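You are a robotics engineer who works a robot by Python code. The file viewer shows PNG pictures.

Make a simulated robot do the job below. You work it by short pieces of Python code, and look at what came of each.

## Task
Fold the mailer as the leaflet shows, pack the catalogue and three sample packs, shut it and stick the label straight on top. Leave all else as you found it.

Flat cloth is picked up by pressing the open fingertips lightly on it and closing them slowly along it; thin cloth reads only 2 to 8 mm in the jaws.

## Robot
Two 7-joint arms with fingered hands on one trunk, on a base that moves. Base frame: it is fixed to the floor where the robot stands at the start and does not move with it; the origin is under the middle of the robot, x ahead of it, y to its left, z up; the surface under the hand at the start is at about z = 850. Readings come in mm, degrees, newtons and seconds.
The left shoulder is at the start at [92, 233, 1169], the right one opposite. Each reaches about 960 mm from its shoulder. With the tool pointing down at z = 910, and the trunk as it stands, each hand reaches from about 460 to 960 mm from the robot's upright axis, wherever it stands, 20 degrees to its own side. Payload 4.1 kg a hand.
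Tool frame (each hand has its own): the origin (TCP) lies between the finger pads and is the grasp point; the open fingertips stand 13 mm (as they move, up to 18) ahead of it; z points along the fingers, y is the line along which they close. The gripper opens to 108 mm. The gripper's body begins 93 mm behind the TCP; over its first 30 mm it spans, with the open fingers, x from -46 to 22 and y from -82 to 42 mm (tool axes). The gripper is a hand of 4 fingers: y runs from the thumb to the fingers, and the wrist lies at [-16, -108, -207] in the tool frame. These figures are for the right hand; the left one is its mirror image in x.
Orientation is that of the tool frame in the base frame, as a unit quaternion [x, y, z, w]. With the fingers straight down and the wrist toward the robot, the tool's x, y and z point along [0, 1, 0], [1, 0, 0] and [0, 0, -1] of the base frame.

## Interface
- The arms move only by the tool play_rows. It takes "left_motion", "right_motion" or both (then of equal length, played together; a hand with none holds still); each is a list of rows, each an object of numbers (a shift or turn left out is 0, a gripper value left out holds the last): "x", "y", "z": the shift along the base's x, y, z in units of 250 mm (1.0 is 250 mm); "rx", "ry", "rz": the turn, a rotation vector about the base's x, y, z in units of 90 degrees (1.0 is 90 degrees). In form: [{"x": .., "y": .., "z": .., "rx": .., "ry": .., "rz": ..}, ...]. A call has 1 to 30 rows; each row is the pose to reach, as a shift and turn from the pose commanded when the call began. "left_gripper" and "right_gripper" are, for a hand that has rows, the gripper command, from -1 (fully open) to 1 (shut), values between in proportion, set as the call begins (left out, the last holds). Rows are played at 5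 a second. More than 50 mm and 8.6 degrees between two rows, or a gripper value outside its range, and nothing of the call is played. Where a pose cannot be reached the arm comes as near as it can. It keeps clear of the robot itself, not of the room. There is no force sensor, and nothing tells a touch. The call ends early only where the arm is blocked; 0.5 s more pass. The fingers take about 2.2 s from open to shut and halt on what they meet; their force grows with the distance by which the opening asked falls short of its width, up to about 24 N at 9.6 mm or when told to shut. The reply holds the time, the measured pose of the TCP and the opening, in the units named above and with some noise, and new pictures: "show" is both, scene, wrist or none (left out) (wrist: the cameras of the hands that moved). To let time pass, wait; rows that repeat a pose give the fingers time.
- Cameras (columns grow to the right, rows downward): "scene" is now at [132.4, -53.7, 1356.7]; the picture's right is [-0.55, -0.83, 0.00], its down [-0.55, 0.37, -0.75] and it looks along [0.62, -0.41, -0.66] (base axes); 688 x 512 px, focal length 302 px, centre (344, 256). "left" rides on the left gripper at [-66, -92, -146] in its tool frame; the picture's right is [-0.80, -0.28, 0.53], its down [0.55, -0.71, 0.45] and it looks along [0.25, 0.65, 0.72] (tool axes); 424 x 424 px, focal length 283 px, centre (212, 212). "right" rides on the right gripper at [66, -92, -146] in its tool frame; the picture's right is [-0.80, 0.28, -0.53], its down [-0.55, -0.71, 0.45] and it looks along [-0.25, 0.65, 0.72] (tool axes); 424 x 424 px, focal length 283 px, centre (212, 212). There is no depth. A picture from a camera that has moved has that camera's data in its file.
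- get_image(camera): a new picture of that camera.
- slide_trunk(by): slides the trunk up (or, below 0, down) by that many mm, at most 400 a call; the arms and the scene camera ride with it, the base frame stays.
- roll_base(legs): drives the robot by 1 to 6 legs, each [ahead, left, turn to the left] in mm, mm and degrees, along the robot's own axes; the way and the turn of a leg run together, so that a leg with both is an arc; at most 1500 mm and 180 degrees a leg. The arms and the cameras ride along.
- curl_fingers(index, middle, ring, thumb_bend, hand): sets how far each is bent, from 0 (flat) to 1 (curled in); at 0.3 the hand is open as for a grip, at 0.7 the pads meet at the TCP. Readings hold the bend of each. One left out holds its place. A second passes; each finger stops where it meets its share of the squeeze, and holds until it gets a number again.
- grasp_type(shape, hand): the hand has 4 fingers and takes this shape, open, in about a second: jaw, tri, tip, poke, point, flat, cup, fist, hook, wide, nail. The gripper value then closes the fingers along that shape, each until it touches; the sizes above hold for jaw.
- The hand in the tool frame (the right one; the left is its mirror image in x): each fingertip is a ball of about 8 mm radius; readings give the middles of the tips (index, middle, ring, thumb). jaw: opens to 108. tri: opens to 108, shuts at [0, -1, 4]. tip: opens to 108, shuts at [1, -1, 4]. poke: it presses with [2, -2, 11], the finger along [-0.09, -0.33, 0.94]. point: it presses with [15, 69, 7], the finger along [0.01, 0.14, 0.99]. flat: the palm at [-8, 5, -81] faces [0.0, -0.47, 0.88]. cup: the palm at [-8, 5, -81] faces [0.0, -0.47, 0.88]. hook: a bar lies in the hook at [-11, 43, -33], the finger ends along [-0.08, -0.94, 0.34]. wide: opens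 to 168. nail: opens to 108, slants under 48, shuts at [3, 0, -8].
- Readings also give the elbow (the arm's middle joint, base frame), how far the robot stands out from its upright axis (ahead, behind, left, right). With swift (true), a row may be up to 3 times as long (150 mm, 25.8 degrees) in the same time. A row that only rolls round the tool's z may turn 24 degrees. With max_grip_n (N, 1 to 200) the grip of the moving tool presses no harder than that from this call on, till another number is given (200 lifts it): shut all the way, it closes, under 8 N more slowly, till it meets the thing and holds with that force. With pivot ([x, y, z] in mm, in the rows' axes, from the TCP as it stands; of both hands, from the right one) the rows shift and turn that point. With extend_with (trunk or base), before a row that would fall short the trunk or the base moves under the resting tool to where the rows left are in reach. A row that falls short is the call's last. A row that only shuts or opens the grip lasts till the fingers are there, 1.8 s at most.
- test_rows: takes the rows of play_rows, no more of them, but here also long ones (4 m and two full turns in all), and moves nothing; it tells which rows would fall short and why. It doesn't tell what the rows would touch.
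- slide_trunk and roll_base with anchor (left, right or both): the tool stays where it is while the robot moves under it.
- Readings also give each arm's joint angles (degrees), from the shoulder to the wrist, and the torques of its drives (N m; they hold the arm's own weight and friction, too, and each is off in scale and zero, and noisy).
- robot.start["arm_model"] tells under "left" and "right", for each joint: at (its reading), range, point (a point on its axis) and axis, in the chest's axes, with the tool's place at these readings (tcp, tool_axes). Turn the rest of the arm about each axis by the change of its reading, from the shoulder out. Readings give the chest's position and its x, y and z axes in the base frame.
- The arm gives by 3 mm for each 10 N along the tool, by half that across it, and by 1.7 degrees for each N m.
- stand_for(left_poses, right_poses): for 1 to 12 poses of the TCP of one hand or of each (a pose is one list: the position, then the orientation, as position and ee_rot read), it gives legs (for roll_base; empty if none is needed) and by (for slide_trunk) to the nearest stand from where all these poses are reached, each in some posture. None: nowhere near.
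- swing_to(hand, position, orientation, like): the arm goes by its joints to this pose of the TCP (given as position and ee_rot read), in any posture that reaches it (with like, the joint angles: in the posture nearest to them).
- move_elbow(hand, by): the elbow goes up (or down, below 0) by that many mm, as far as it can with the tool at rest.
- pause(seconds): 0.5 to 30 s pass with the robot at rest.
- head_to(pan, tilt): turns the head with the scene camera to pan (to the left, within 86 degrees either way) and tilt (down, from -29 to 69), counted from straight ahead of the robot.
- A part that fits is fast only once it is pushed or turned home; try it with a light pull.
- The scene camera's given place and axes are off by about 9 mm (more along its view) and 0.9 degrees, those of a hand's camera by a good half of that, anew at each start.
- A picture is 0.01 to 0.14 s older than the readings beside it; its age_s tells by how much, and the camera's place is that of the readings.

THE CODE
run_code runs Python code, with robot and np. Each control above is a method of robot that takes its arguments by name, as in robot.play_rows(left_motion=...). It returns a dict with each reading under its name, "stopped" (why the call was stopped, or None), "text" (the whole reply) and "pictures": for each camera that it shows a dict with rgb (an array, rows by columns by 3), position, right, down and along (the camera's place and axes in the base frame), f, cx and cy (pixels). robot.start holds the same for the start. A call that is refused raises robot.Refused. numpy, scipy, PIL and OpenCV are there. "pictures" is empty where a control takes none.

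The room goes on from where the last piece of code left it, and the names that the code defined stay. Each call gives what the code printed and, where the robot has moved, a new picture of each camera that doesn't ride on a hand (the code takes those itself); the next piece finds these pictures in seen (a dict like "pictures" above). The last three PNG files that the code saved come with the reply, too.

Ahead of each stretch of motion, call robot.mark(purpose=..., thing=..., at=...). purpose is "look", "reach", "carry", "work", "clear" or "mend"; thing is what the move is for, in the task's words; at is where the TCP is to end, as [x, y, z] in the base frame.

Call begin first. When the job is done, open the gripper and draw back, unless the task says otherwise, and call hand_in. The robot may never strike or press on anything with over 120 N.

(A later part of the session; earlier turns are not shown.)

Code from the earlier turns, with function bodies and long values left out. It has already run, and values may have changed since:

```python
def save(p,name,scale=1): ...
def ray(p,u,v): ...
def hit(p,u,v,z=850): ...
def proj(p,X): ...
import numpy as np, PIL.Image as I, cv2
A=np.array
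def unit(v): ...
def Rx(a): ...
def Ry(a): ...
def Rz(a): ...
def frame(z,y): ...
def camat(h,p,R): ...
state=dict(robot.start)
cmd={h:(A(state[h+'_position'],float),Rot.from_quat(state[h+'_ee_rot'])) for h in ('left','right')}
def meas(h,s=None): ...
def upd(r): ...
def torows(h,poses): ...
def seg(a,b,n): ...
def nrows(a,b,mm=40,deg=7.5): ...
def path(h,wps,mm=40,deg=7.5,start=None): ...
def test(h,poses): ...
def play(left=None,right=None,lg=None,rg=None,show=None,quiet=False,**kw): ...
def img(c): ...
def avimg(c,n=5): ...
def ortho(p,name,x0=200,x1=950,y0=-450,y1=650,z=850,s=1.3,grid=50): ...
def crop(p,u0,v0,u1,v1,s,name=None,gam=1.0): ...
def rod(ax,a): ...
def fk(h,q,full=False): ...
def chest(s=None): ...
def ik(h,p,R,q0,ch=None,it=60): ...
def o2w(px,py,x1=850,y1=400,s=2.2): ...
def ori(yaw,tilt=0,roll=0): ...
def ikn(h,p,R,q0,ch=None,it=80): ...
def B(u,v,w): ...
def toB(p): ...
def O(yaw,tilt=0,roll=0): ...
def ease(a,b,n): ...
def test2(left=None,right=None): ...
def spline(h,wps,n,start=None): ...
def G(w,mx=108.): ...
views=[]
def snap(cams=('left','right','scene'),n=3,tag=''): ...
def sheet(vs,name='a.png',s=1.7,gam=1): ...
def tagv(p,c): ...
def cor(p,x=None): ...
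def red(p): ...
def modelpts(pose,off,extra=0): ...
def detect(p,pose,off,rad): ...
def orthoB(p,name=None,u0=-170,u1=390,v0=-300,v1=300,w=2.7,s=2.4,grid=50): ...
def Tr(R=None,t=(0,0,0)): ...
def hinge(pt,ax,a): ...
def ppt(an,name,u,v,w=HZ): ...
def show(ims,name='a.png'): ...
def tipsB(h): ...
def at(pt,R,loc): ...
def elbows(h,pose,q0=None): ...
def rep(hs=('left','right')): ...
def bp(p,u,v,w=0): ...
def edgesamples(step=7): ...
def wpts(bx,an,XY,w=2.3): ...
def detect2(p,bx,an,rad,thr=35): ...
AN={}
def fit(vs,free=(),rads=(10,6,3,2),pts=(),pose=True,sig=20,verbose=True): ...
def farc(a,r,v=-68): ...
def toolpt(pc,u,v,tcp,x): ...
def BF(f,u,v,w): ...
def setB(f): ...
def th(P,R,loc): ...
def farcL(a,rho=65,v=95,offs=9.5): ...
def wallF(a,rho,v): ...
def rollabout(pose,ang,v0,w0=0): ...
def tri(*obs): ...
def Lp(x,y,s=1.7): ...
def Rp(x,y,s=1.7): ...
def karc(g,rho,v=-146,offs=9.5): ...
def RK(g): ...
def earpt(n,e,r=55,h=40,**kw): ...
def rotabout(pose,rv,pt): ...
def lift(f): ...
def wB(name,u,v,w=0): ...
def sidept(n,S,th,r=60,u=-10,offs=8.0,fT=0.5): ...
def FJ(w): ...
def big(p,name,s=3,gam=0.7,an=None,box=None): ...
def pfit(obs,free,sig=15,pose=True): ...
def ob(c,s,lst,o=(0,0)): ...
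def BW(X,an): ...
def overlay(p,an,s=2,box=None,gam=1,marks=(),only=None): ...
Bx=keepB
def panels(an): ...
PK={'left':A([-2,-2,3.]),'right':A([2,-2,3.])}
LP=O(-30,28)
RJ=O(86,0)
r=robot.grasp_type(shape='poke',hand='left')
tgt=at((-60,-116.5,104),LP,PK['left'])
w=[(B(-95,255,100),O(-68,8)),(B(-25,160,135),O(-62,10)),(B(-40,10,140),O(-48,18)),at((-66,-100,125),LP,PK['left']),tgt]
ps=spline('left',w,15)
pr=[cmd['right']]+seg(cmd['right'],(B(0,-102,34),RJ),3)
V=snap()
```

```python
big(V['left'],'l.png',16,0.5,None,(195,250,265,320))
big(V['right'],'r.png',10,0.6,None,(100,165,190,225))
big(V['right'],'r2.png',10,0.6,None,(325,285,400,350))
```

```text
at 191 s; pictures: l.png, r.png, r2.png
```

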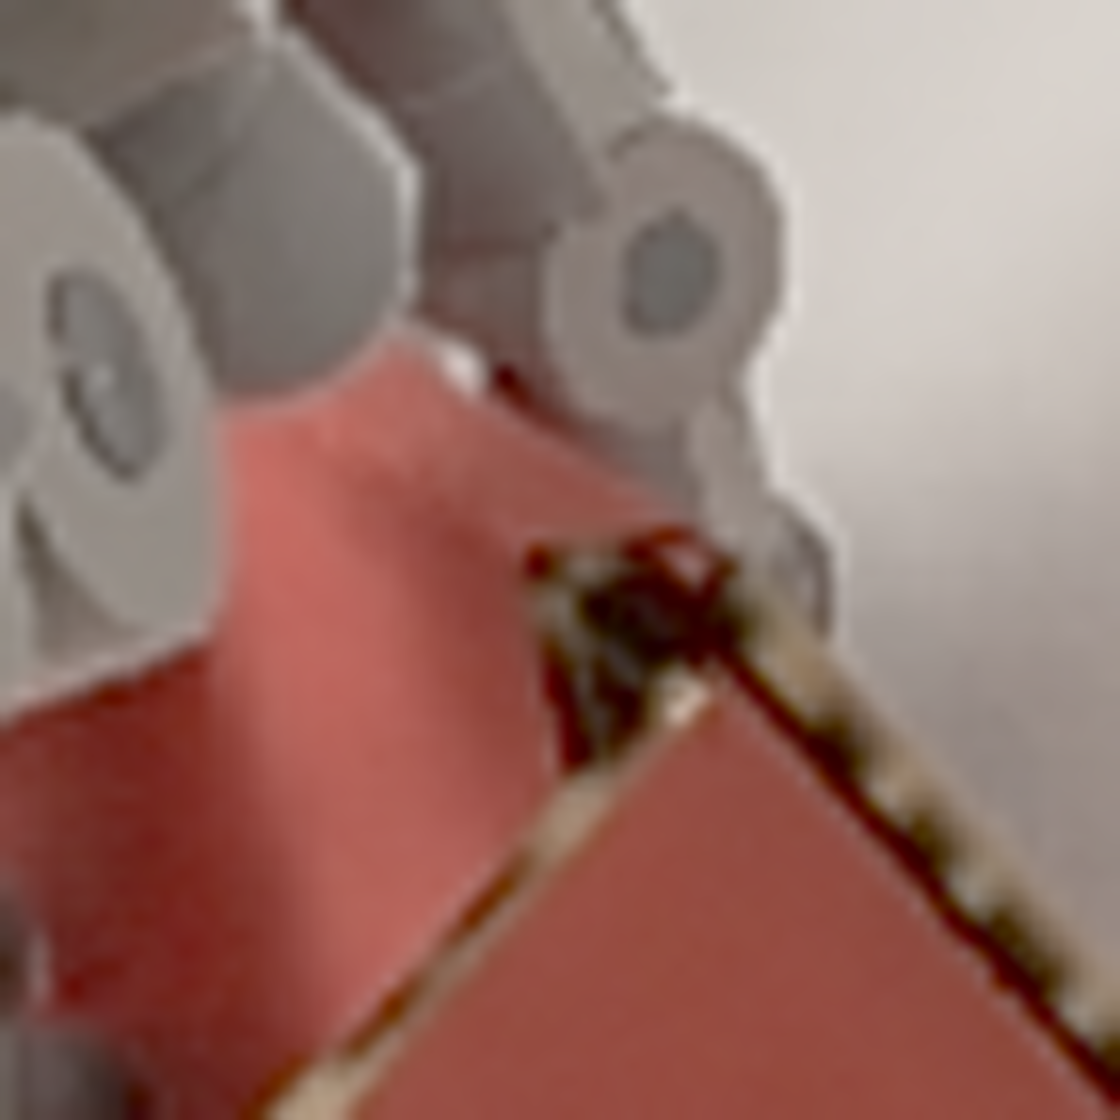

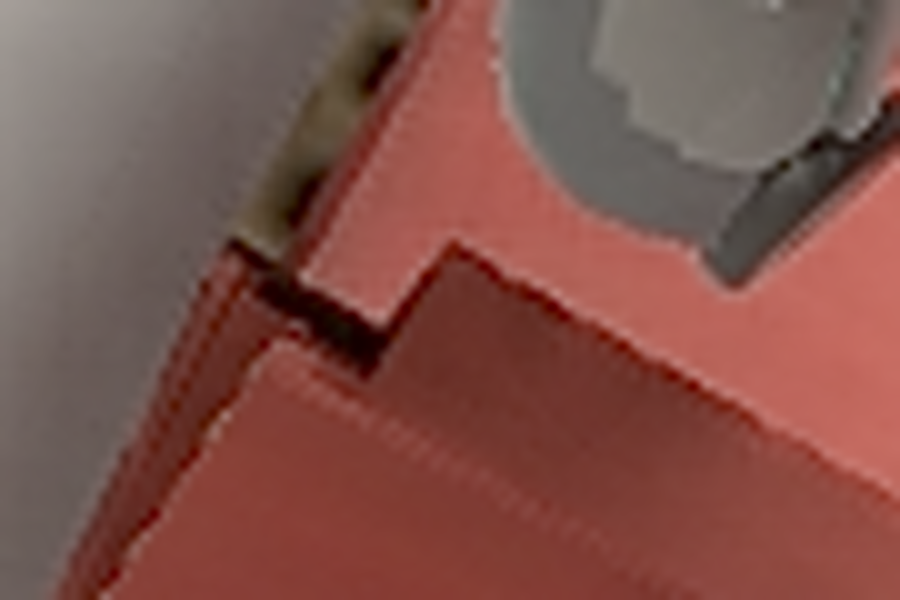

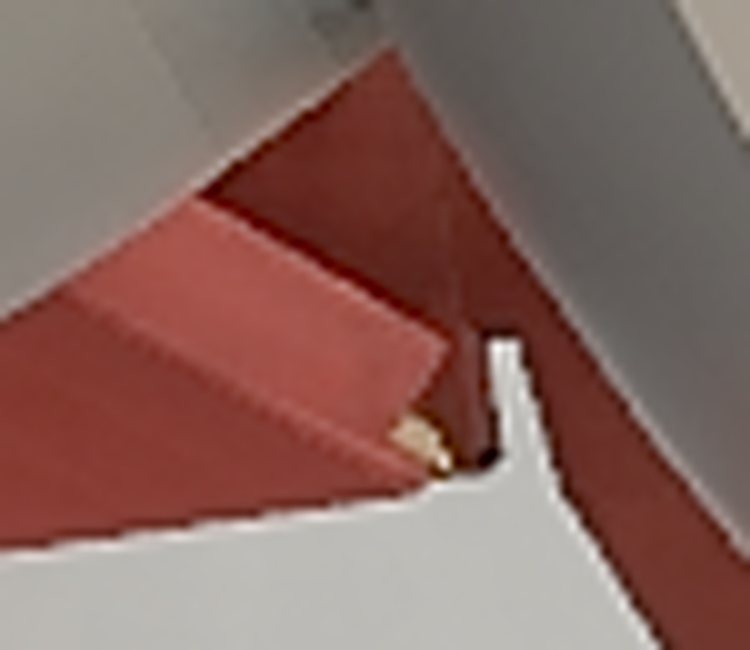

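```python
r_,s_,l_=V['right'],V['scene'],V['left']
print('apex',tri((r_,100+45.5,165+24.5),(l_,195+525/16,250+548/16)))
print('T',tri((r_,100+27.0,165+34.5),(l_,195+745/16,250+585/16)))
print('F',tri((r_,100+24.0,165+25.0),(l_,195+705/16,250+680/16)))
print('base',tri((r_,268/3,776/3),(l_,888/3,1047/3)))
print('Ltip',tipsB('left')[0], proj(cor(r_),B(*tipsB('left')[0]))*3, proj(cor(l_),B(*tipsB('left')[0]))*3)
obs=ob('right',3,[('base',(24,113.5),(776,402)),('base',(56,113.5),(831,445)),('base',(-77,-120.5),(268,776))])
obs+=ob('right',10,[('SR',(-77,-196.5),(275,340)),('IR',(-70.5,-203.5),(455,250)),('F',(-152.8,-117.5),(240,250))],(100,165))
obs+=ob('right',10,[('SR',(77,-196.5),(435,482)),('IR',(70.5,-203.5),(447,343)),('K',(152.5,-117.5),(500,465))],(325,285))
obs+=ob('scene',5,[('IL',(70.5,278.5),(152,635)),('lid',(301,109.5),(443,241)),('lid',(301,-109.5),(988,228)),('WL',(271,177),(288,311)),('eFL',(-135.5,189.5),(276,854))],(200,150))
obs+=ob('left',3,[('base',(-77,-120.5),(888,1047))])+ob('left',16,[('IR',(-70.5,-203.5),(535,560)),('F',(-152.8,-117.5),(705,680))],(195,250))
pfit(obs,['F','K','lid','WL','SR','TR','IR','eFL','rx','dz'],sig=20)
print('I crease',ppt(AN,'IR',0,-203.5),'Ltip',tipsB('left')[0],'R',tipsB('right'))
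```

```text
apex (array([ -70.2, -113.1,   84.3]), np.float64(0.4))
T (array([ -74.6, -118.2,   78.1]), np.float64(0.7))
F (array([ -77.4, -114.2,   78. ]), np.float64(0.3))
base (array([ -73.8, -117.5,    2.3]), np.float64(0.5))
Ltip [ -67.65369159 -114.73796203  102.2421689 ] [499.62302614 517.08237712] [634.40476629 792.64055801]
box [351.3, 35.5, 9.8] {'F': 87.2, 'K': 83.4, 'lid': -0.3, 'WL': 2.9, 'SR': 89.6, 'TR': 43.1, 'IR': 112.1, 'eFL': -0.2, 'rx': -0.1, 'dz': 1.1} res [0.4, 0.6, 1.6, 0.6, 4.9, 0.8, 1.2, 2.5, 0.5, 0.6, 0.2, 0.3, 0.4, 1.0, 0.6, 3.2, 2.0]
I crease [   0.         -116.20613441   82.9459968 ] Ltip [ -70.22887692 -117.68249457  102.2421689 ] R [[  -7.59363523  -78.74303103   26.13348122]
 [  11.118203    -77.94977568   26.76423978]
 [  29.16303678  -80.61083375   29.90155452]
 [  -1.27722733 -129.16068896   27.05693152]]
at 191 s; pictures: none, as the robot has not moved
```

```python
PK['left']=A(state['left_fingertips'][0]); LP=cmd['left'][1]
off=cmd['left'][0]-meas('left')[0]
def lp(u,v,w): p,R=at((u,v,w),LP,PK['left']); return (p+off*[1,1,0],R)
robot.mark(purpose='work',thing='top strip of the right wall',at=lp(-62,-117,84)[0].round().tolist())
play(left=[lp(-64,-117.3,97),lp(-62,-117.2,92),lp(-62,-117,88),lp(-62,-116.8,84),lp(-62,-116.8,82)])
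rep()
V=snap()
show([overlay(V['left'],None,8,(180,230,280,330),gam=0.5),overlay(V['right'],None,4,(70,120,270,320),gam=0.6)],'a.png')
```

```text
left at [309.5 -86.5 941.5] err [-1.7 -1.   6.5] 0.5 w 0.0 q [42.3, 17.5, -90.3, 121.0, -24.8, -86.3, 81.9] elb [159.8, 323.8, 1001.2]
left tcpB [ -62.  -113.1   90.5] err [-1.8 -0.7  6.5] rot [-0.4 -0.3 -0.1] w 0.0 tipsB [[-59.7, -117.4, 88.0], [-81.7, -91.0, 133.2], [-79.2, -71.7, 139.2], [-83.8, -105.7, 127.4]] 
    loc [[-2.5, 2.5, 4.2], [9.0, -4.4, -51.0], [26.9, -8.2, -59.9], [-4.8, -2.2, -43.2]] tq [14.16, 1.28, 0.82, 5.23, 1.01, -0.35, -0.48] elb [159.8, 323.8, 1001.2]
right tcpB [  -0.9 -102.6   30.5] err [ 1.6  2.8 -3.5] rot [-0.1 -0.1 -0. ] w 35.9 tipsB [[-8.0, -78.3, 26.3], [10.7, -77.5, 27.0], [28.7, -80.1, 30.1], [-1.0, -130.4, 27.3]] 
    loc [[8.9, 23.7, 4.1], [-9.7, 25.9, 3.5], [-27.9, 24.6, 0.4], [-2.0, -27.8, 3.3]] tq [19.69, 7.1, 7.23, 2.17, 0.32, 0.18, -0.07] elb [309.9, -406.1, 1323.1]
at 192 s; pictures: scene, a.png
```

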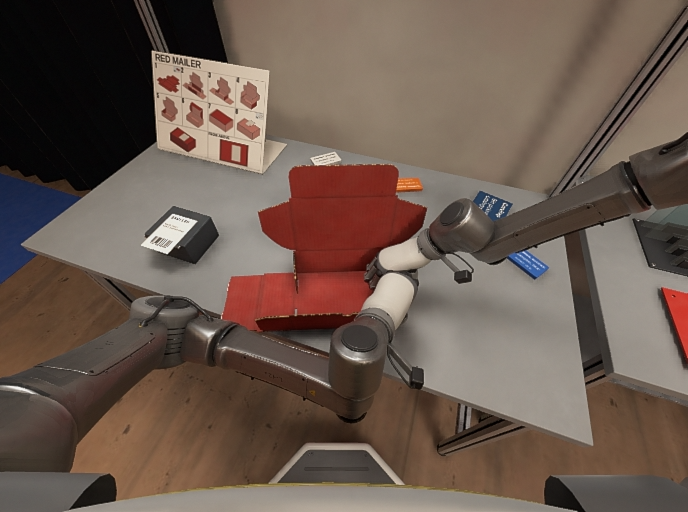

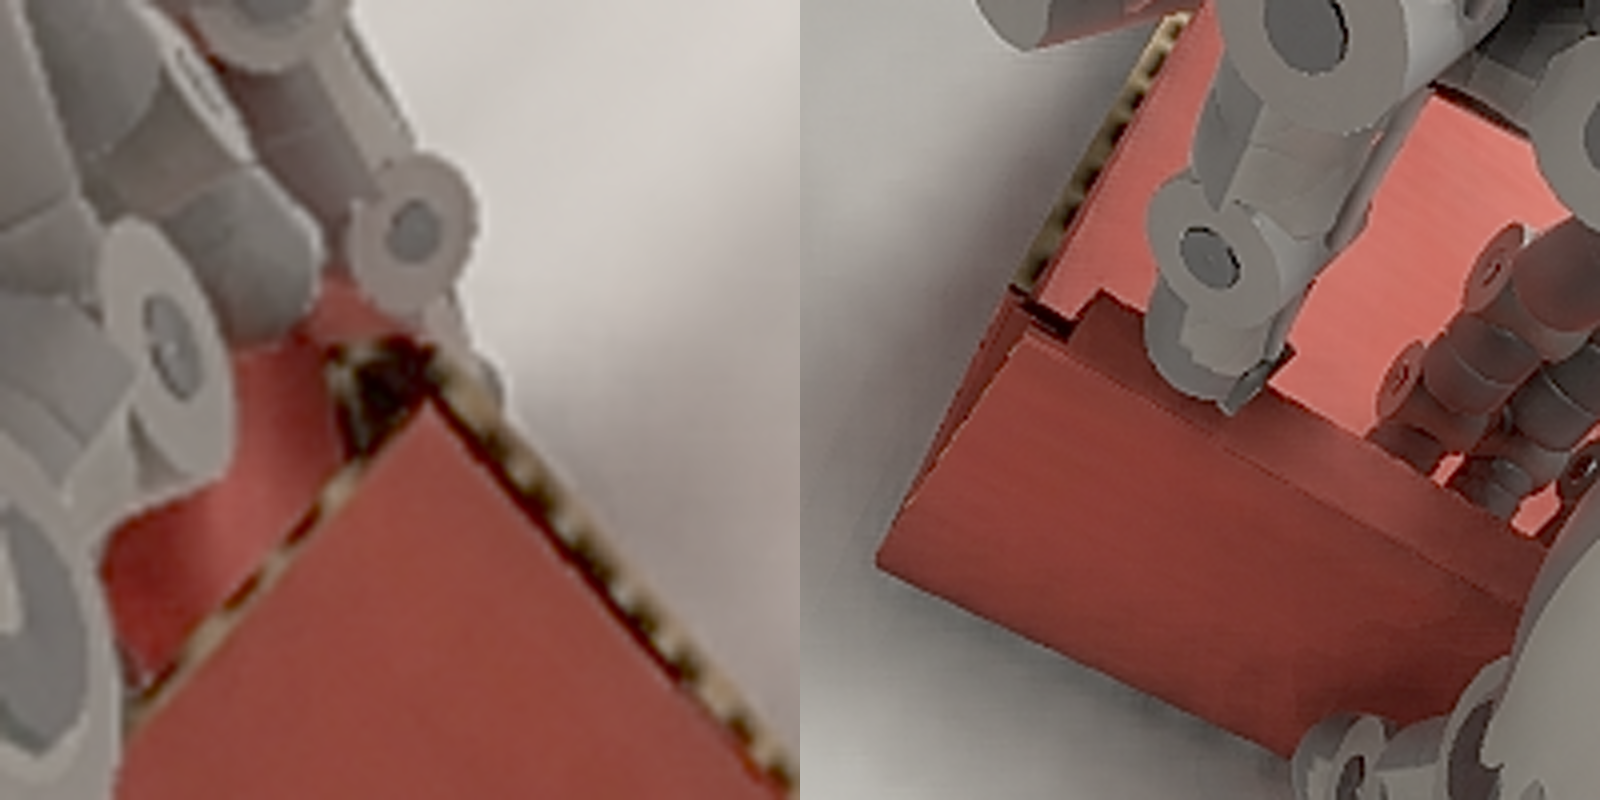

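```python
def circ(o,p,X,r,s,box):
    c=cor(p); q=(proj(c,X)-box[:2])*s; d=(X-c['position'])@c['along']
    cv2.circle(o,(int(q[0]),int(q[1])),int(r*c['f']/d*s),(0,255,0),1); cv2.drawMarker(o,(int(q[0]),int(q[1])),(0,255,0),0,9); return o
X=B(*tipsB('left')[0])
b1=A((190,240,260,310)); b2=A((110,170,200,240))
I.fromarray(circ(overlay(V['left'],AN,16,tuple(b1),gam=0.5,only=['SR','TR','IR','F']),V['left'],X,8,16,b1)).save('l.png')
I.fromarray(circ(overlay(V['right'],AN,12,tuple(b2),gam=0.5,only=['SR','TR','IR','F']),V['right'],X,8,12,b2)).save('r.png')
```

```text
at 192 s; pictures: l.png, r.png
```

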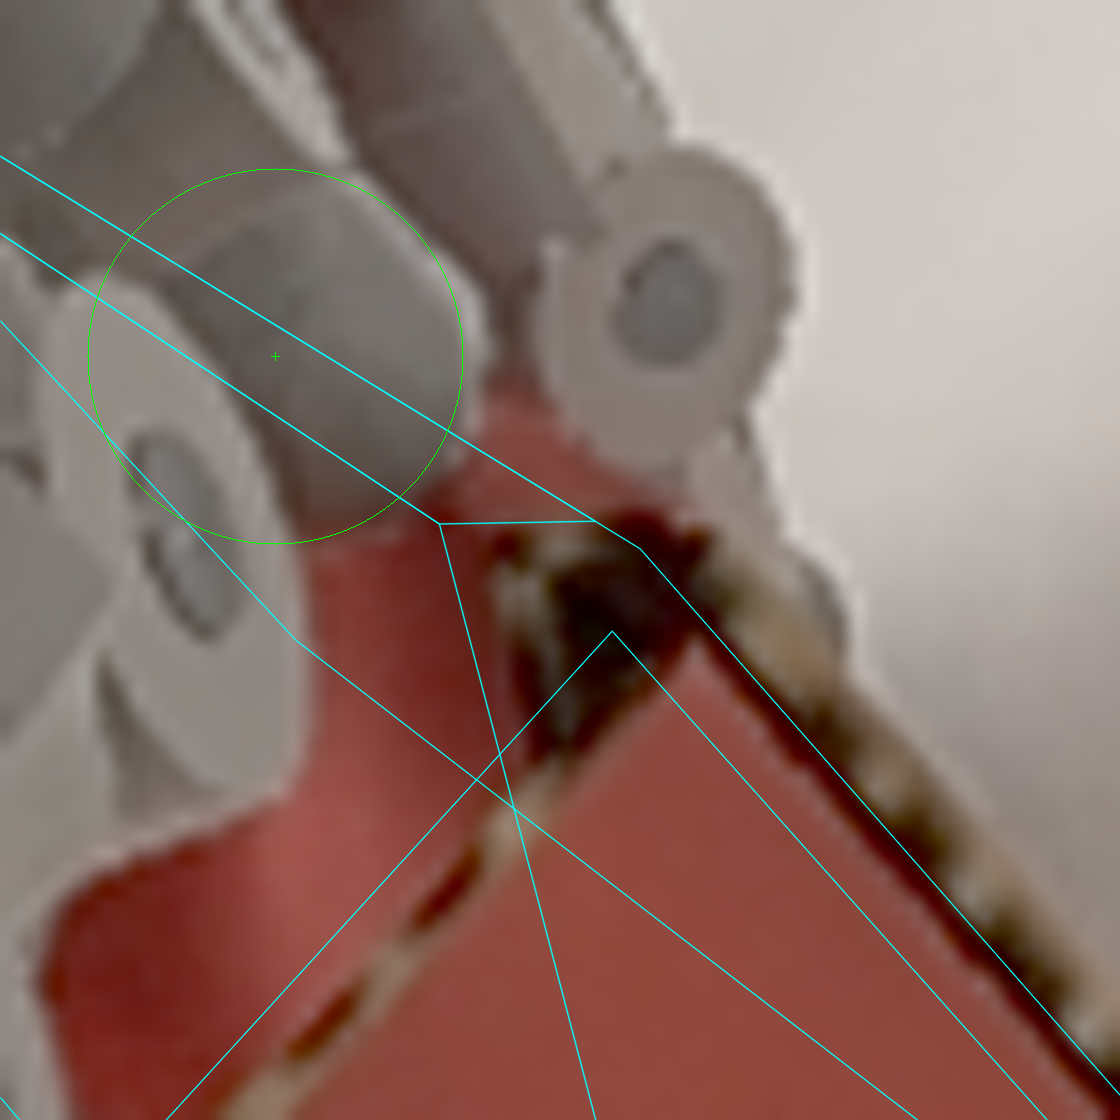

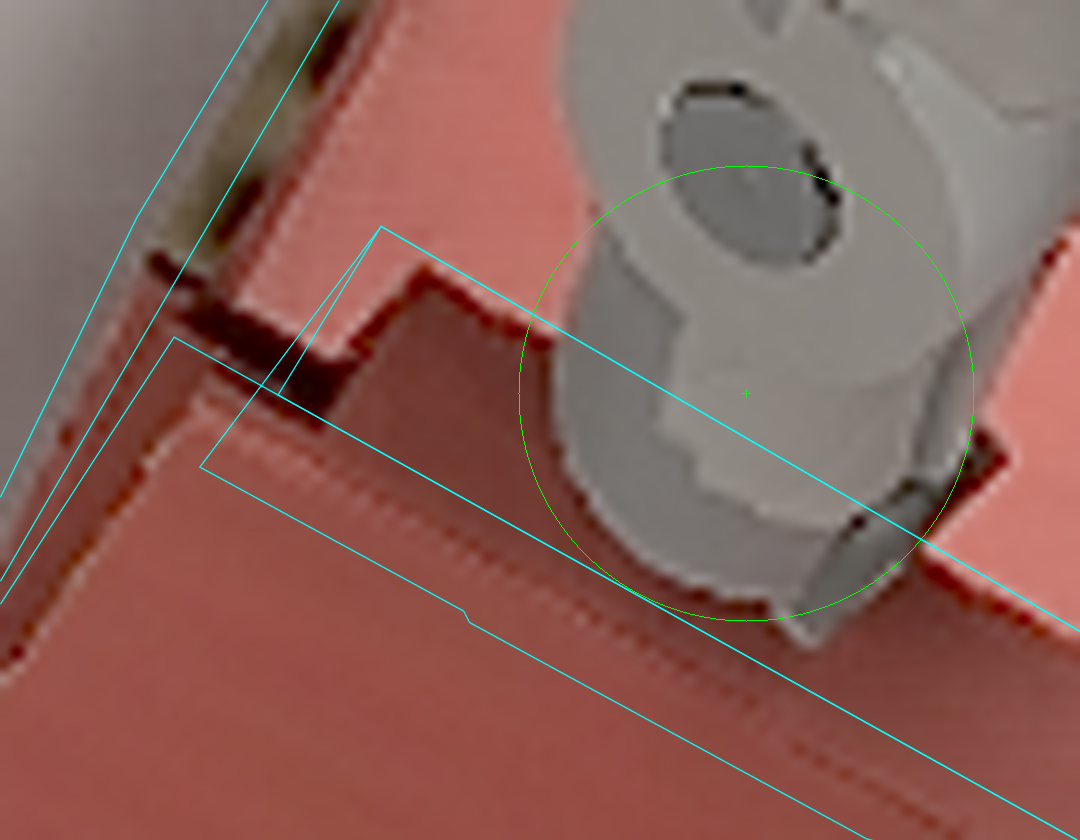

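```python
RJ=cmd['right'][1]
play(right=[(B(-2,v,w),RJ) for v,w in ((-101,38),(-98,43),(-96,47),(-96,48),(-96,48))],rg=G(56))
rep()
V=snap()
show([overlay(V['left'],None,8,(180,230,280,330),gam=0.5),overlay(V['right'],None,4,(70,120,270,320),gam=0.6)],'a.png')
```

```text
right at [366.6 -57.3 895.9] err [ 0.9  2.1 -3.1] 0.2 w 56.3 q [88.5, 54.2, -128.5, 108.0, -14.6, 10.0, 81.8] elb [316.0, -398.4, 1333.9]
left tcpB [ -61.6 -113.4   90.6] err [-1.4 -1.   6.6] rot [-0.4 -0.4  0. ] w 0.0 tipsB [[-59.2, -117.7, 88.1], [-81.4, -91.3, 133.3], [-78.9, -72.0, 139.3], [-83.5, -106.1, 127.5]] 
    loc [[-2.5, 2.5, 4.2], [9.0, -4.4, -51.0], [26.9, -8.2, -59.9], [-4.8, -2.2, -43.2]] tq [14.06, 1.31, 1.17, 5.35, 1.43, -0.43, -0.49] elb [159.8, 323.8, 1001.2]
right tcpB [ -0.8 -94.1  44.9] err [ 1.2  1.9 -3.1] rot [-0.1 -0.1 -0. ] w 56.3 tipsB [[-6.6, -58.0, 40.2], [12.1, -58.9, 39.8], [30.3, -60.2, 44.9], [0.4, -131.2, 42.3]] 
    loc [[8.5, 35.5, 4.6], [-10.2, 36.0, 5.0], [-28.4, 36.1, 0.0], [-4.0, -36.9, 2.7]] tq [19.82, 8.18, 7.29, 1.97, 0.23, 0.08, -0.05] elb [316.0, -398.4, 1333.9]
at 194 s; pictures: scene, a.png
```

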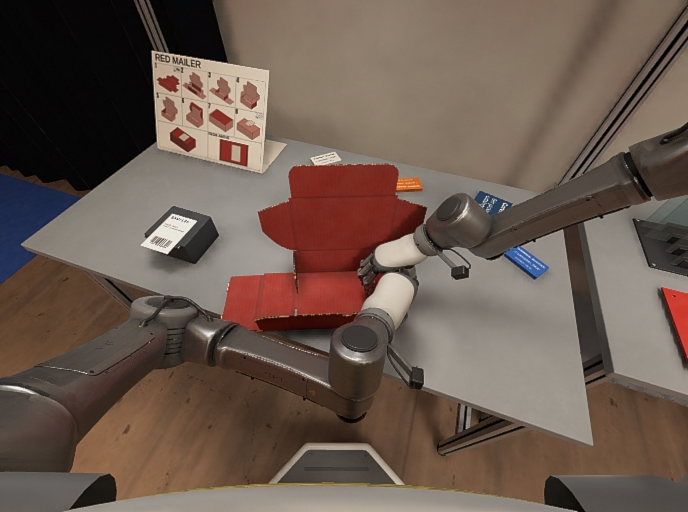

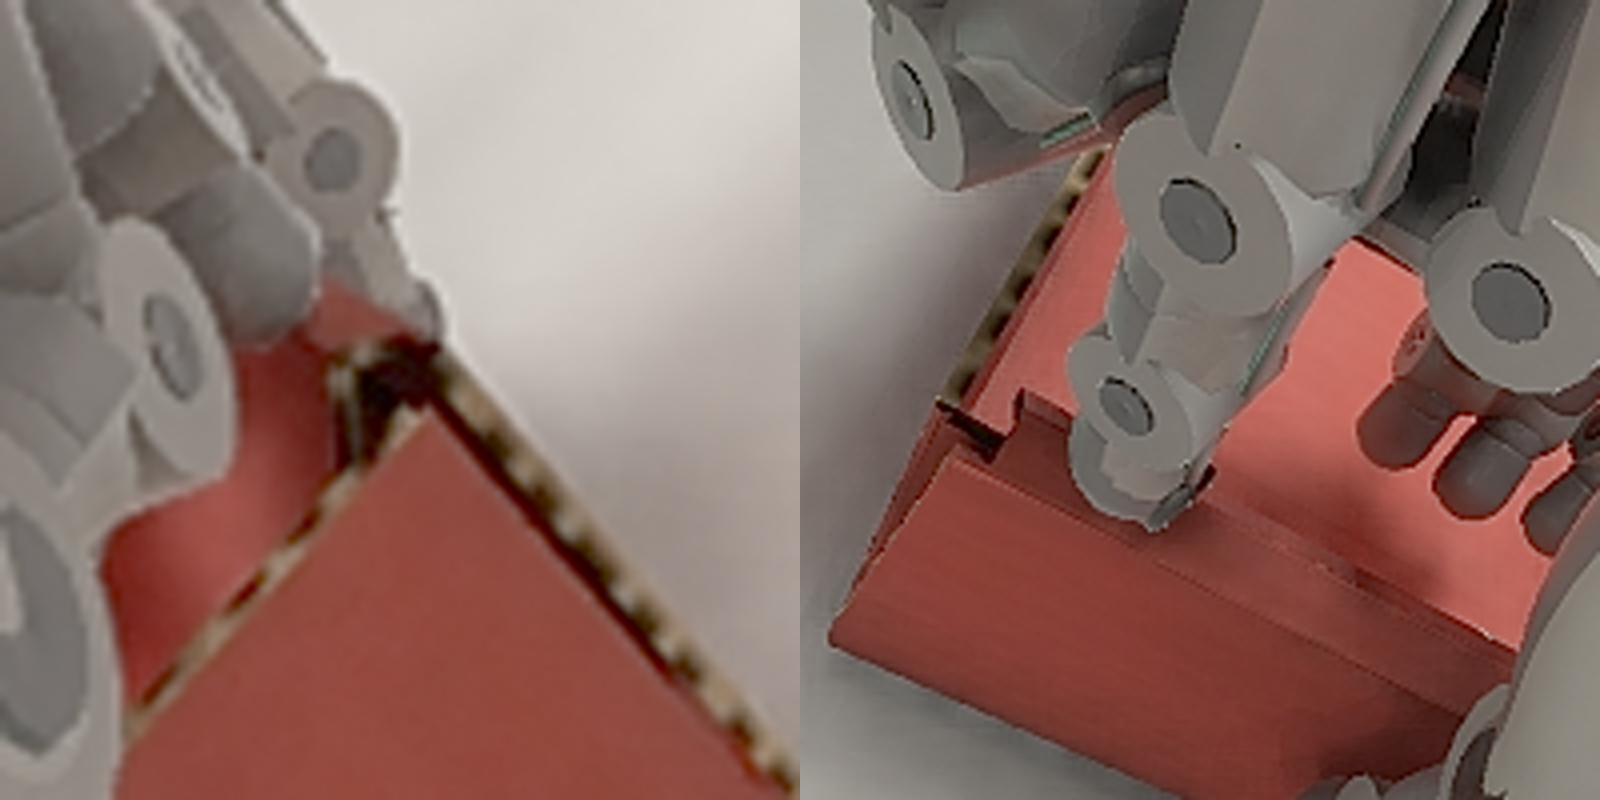

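```python
X=B(*tipsB('left')[0])
b1=A((190,240,260,310)); b2=A((95,205,185,275))
I.fromarray(circ(overlay(V['left'],None,16,tuple(b1),gam=0.5),V['left'],X,8,16,b1)).save('l.png')
I.fromarray(circ(overlay(V['right'],None,12,tuple(b2),gam=0.5),V['right'],X,8,12,b2)).save('r.png')
big(V['right'],'r2.png',3,0.6)
```

```text
at 194 s; pictures: l.png, r.png, r2.png
```

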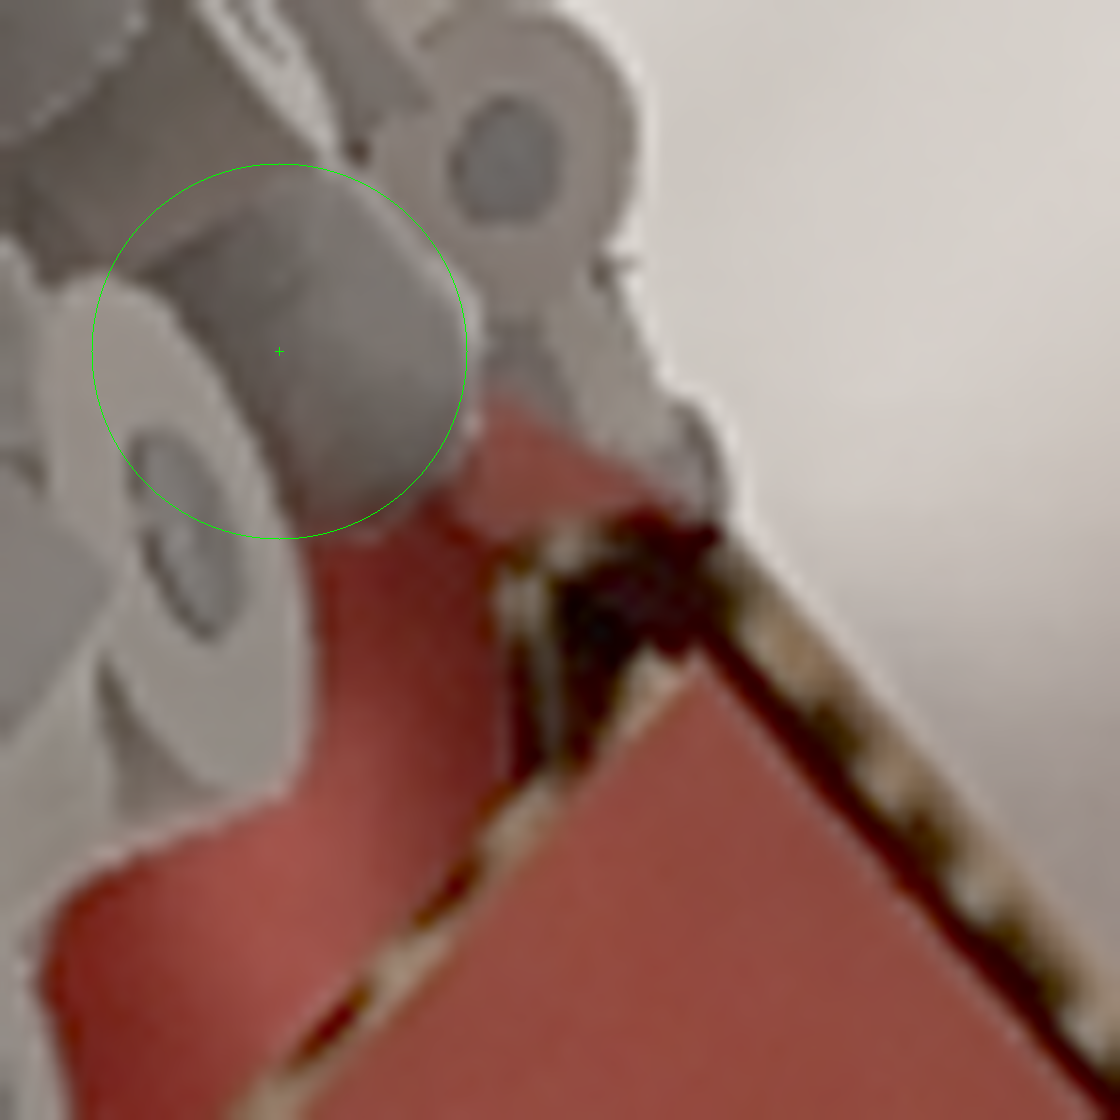

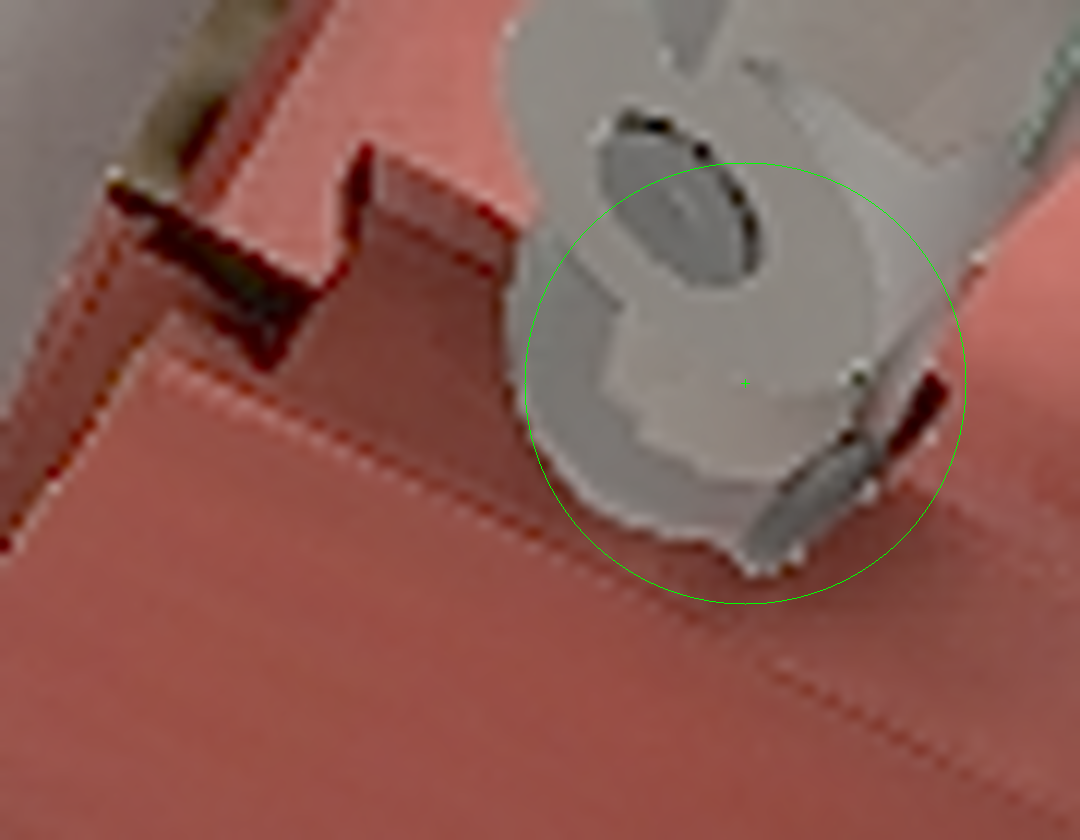

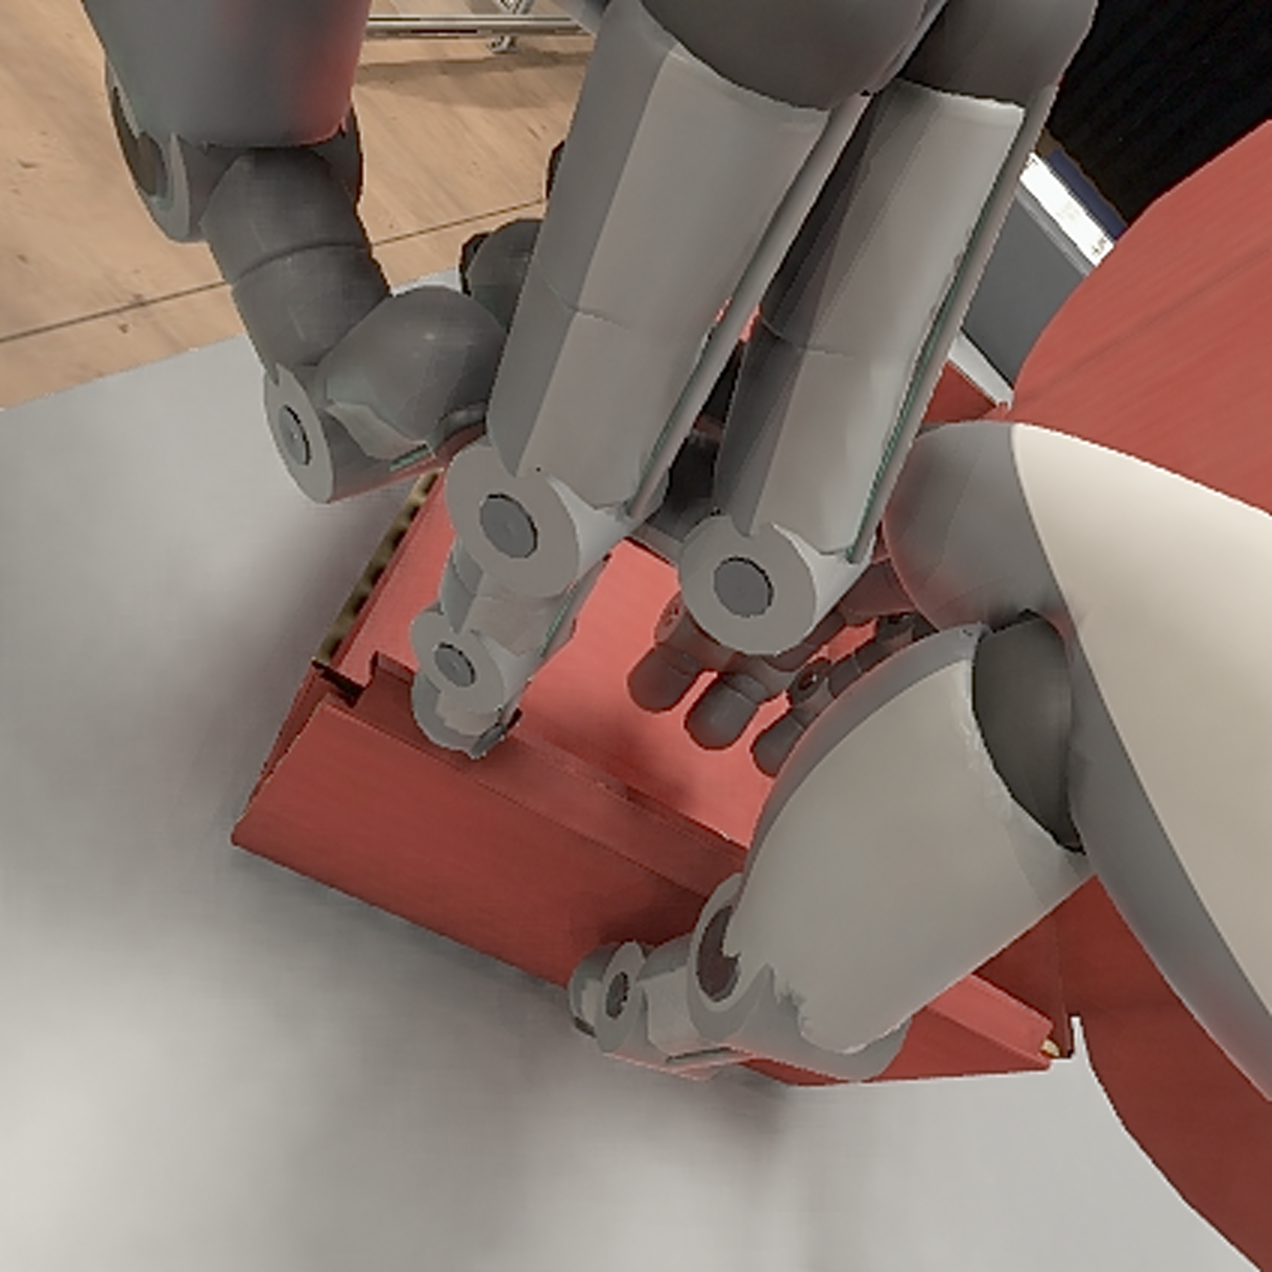

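```python
robot.mark(purpose='work',thing='right inner wall of the mailer',at=B(-2,-118,31).round().tolist())
pr=[(B(-2,v,w),RJ) for v,w in ((-100,42),(-105,37),(-110,34),(-115,32),(-118,31),(-119,31),(-119,31),(-119,31))]
pl=[lp(-62,-117,81),lp(-62,-117,80)]
play(left=pl,right=pr,rg=1)
rep()
V=snap()
show([overlay(V['left'],None,8,(180,230,280,330),gam=0.5),overlay(V['right'],None,4,(70,120,270,320),gam=0.6)],'a.png')
```

```text
left at [309.9 -86.6 941. ] err [-1.3 -0.9  8. ] 0.8 w 0.0 q [42.8, 17.7, -90.7, 120.8, -24.9, -86.2, 82.6] elb [162.0, 326.2, 1005.9]
right at [370.5 -79.6 879.7] err [ 0.8  2.5 -2.3] 0.3 w 30.8 q [85.2, 56.2, -127.4, 106.1, -15.3, 11.9, 78.9] elb [307.5, -417.0, 1318.4]
left tcpB [ -61.7 -113.3   90. ] err [-1.4 -0.7  8. ] rot [-0.5 -0.5 -0.1] w 0.0 tipsB [[-60.1, -116.6, 86.7], [-81.5, -91.0, 132.6], [-79.0, -71.7, 138.5], [-83.6, -105.8, 126.8]] 
    loc [[-2.1, 1.1, 4.4], [9.0, -4.4, -51.0], [26.9, -8.2, -59.9], [-4.8, -2.2, -43.2]] tq [12.28, 1.98, -0.91, 4.48, 2.15, -0.57, -0.56] elb [162.0, 326.2, 1005.9]
right tcpB [  -0.7 -116.7   28.7] err [ 1.3  2.3 -2.3] rot [ 0.1 -0.1  0.2] w 30.8 tipsB [[-7.1, -88.7, 24.2], [10.8, -88.9, 24.9], [28.8, -91.5, 27.5], [-2.2, -132.2, 25.8]] 
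    loc [[8.3, 27.5, 4.5], [-9.5, 28.5, 3.9], [-27.7, 27.2, 1.3], [0.3, -15.6, 2.9]] tq [19.18, 10.28, 5.26, 0.91, 0.16, -0.24, -0.03] elb [307.5, -417.0, 1318.4]
at 196 s; pictures: scene, a.png
```

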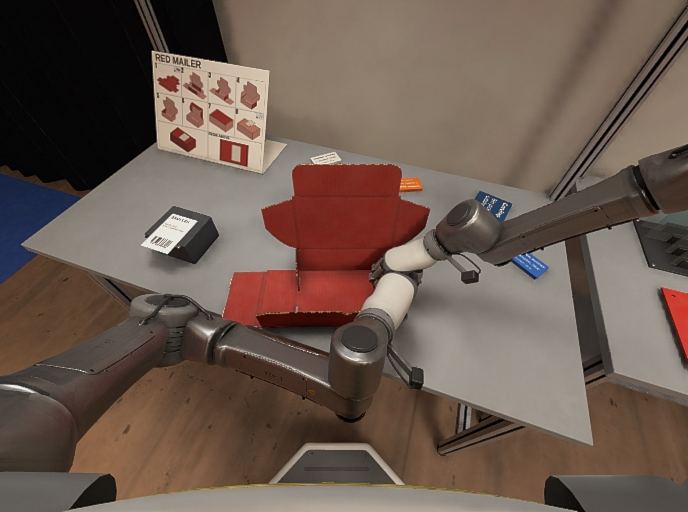

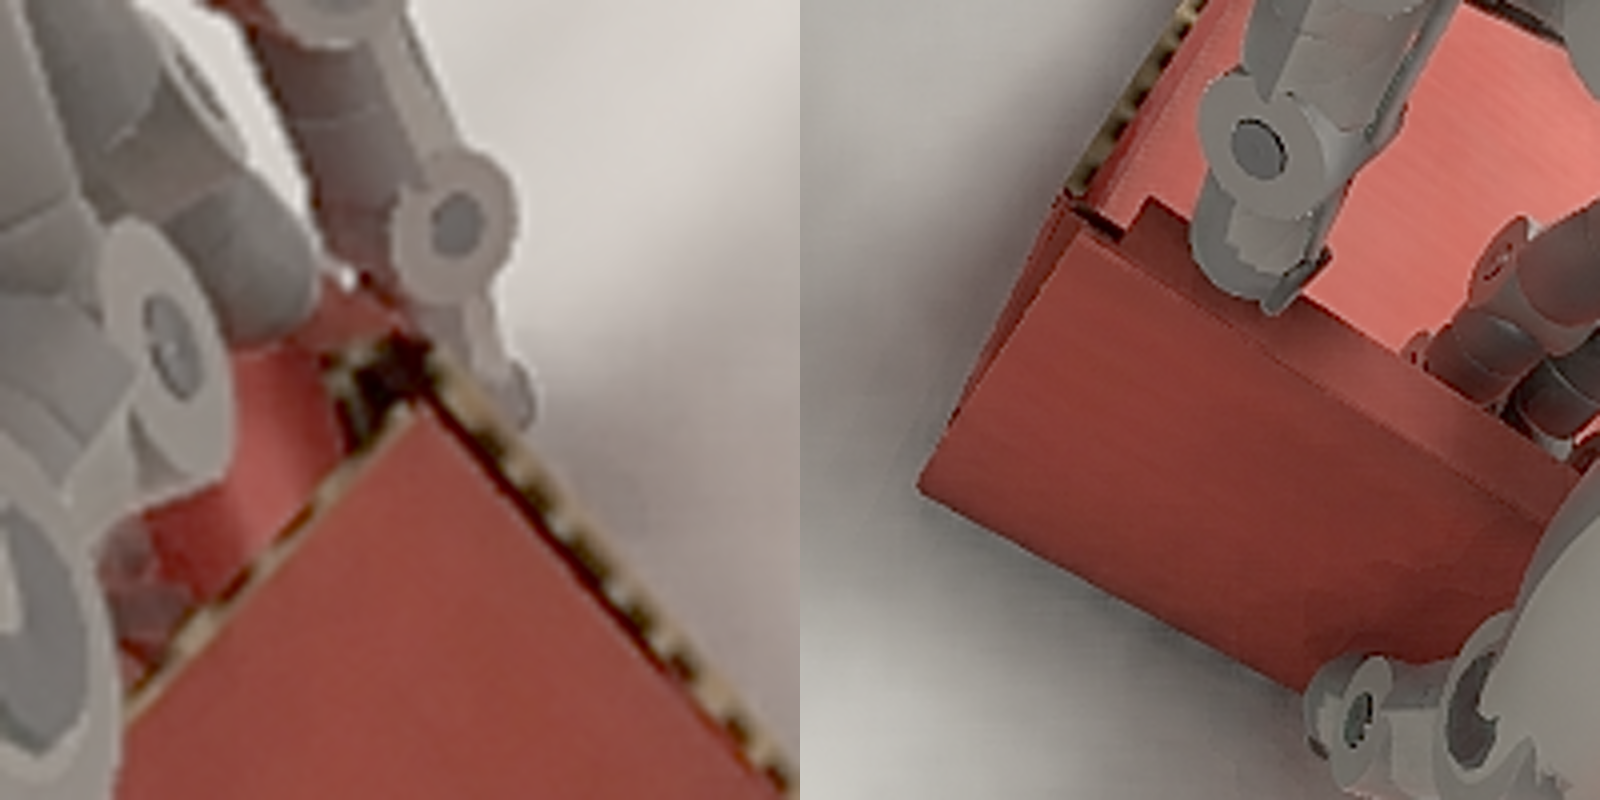

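```python
Bnow=(Bx['o'][0],Bx['o'][1],Bx['yaw']); ANnow=dict(AN)
print([(i,views[i]['cam']) for i in range(149,159)])
setB((349.2,39.1,10.6)); an={**AN,'F':84.4,'K':84,'lid':2,'SR':83.5,'TR':30,'IR':93,'dz':0,'rx':0}
l0=views[155]
show([overlay(l0,None,9,(110,60,190,170),gam=0.45),overlay(l0,an,9,(110,60,190,170),gam=0.45,only=['eKR','eFR','base','IR','K'])],'a.png')
setB(Bnow)
big(V['right'],'r2.png',3,0.6); big(V['left'],'l.png',3,0.6)
```

```text
[(149, 'left'), (150, 'right'), (151, 'scene'), (152, 'left'), (153, 'right'), (154, 'scene'), (155, 'left'), (156, 'right'), (157, 'scene'), (158, 'left')]
at 196 s; pictures: a.png, r2.png, l.png
```

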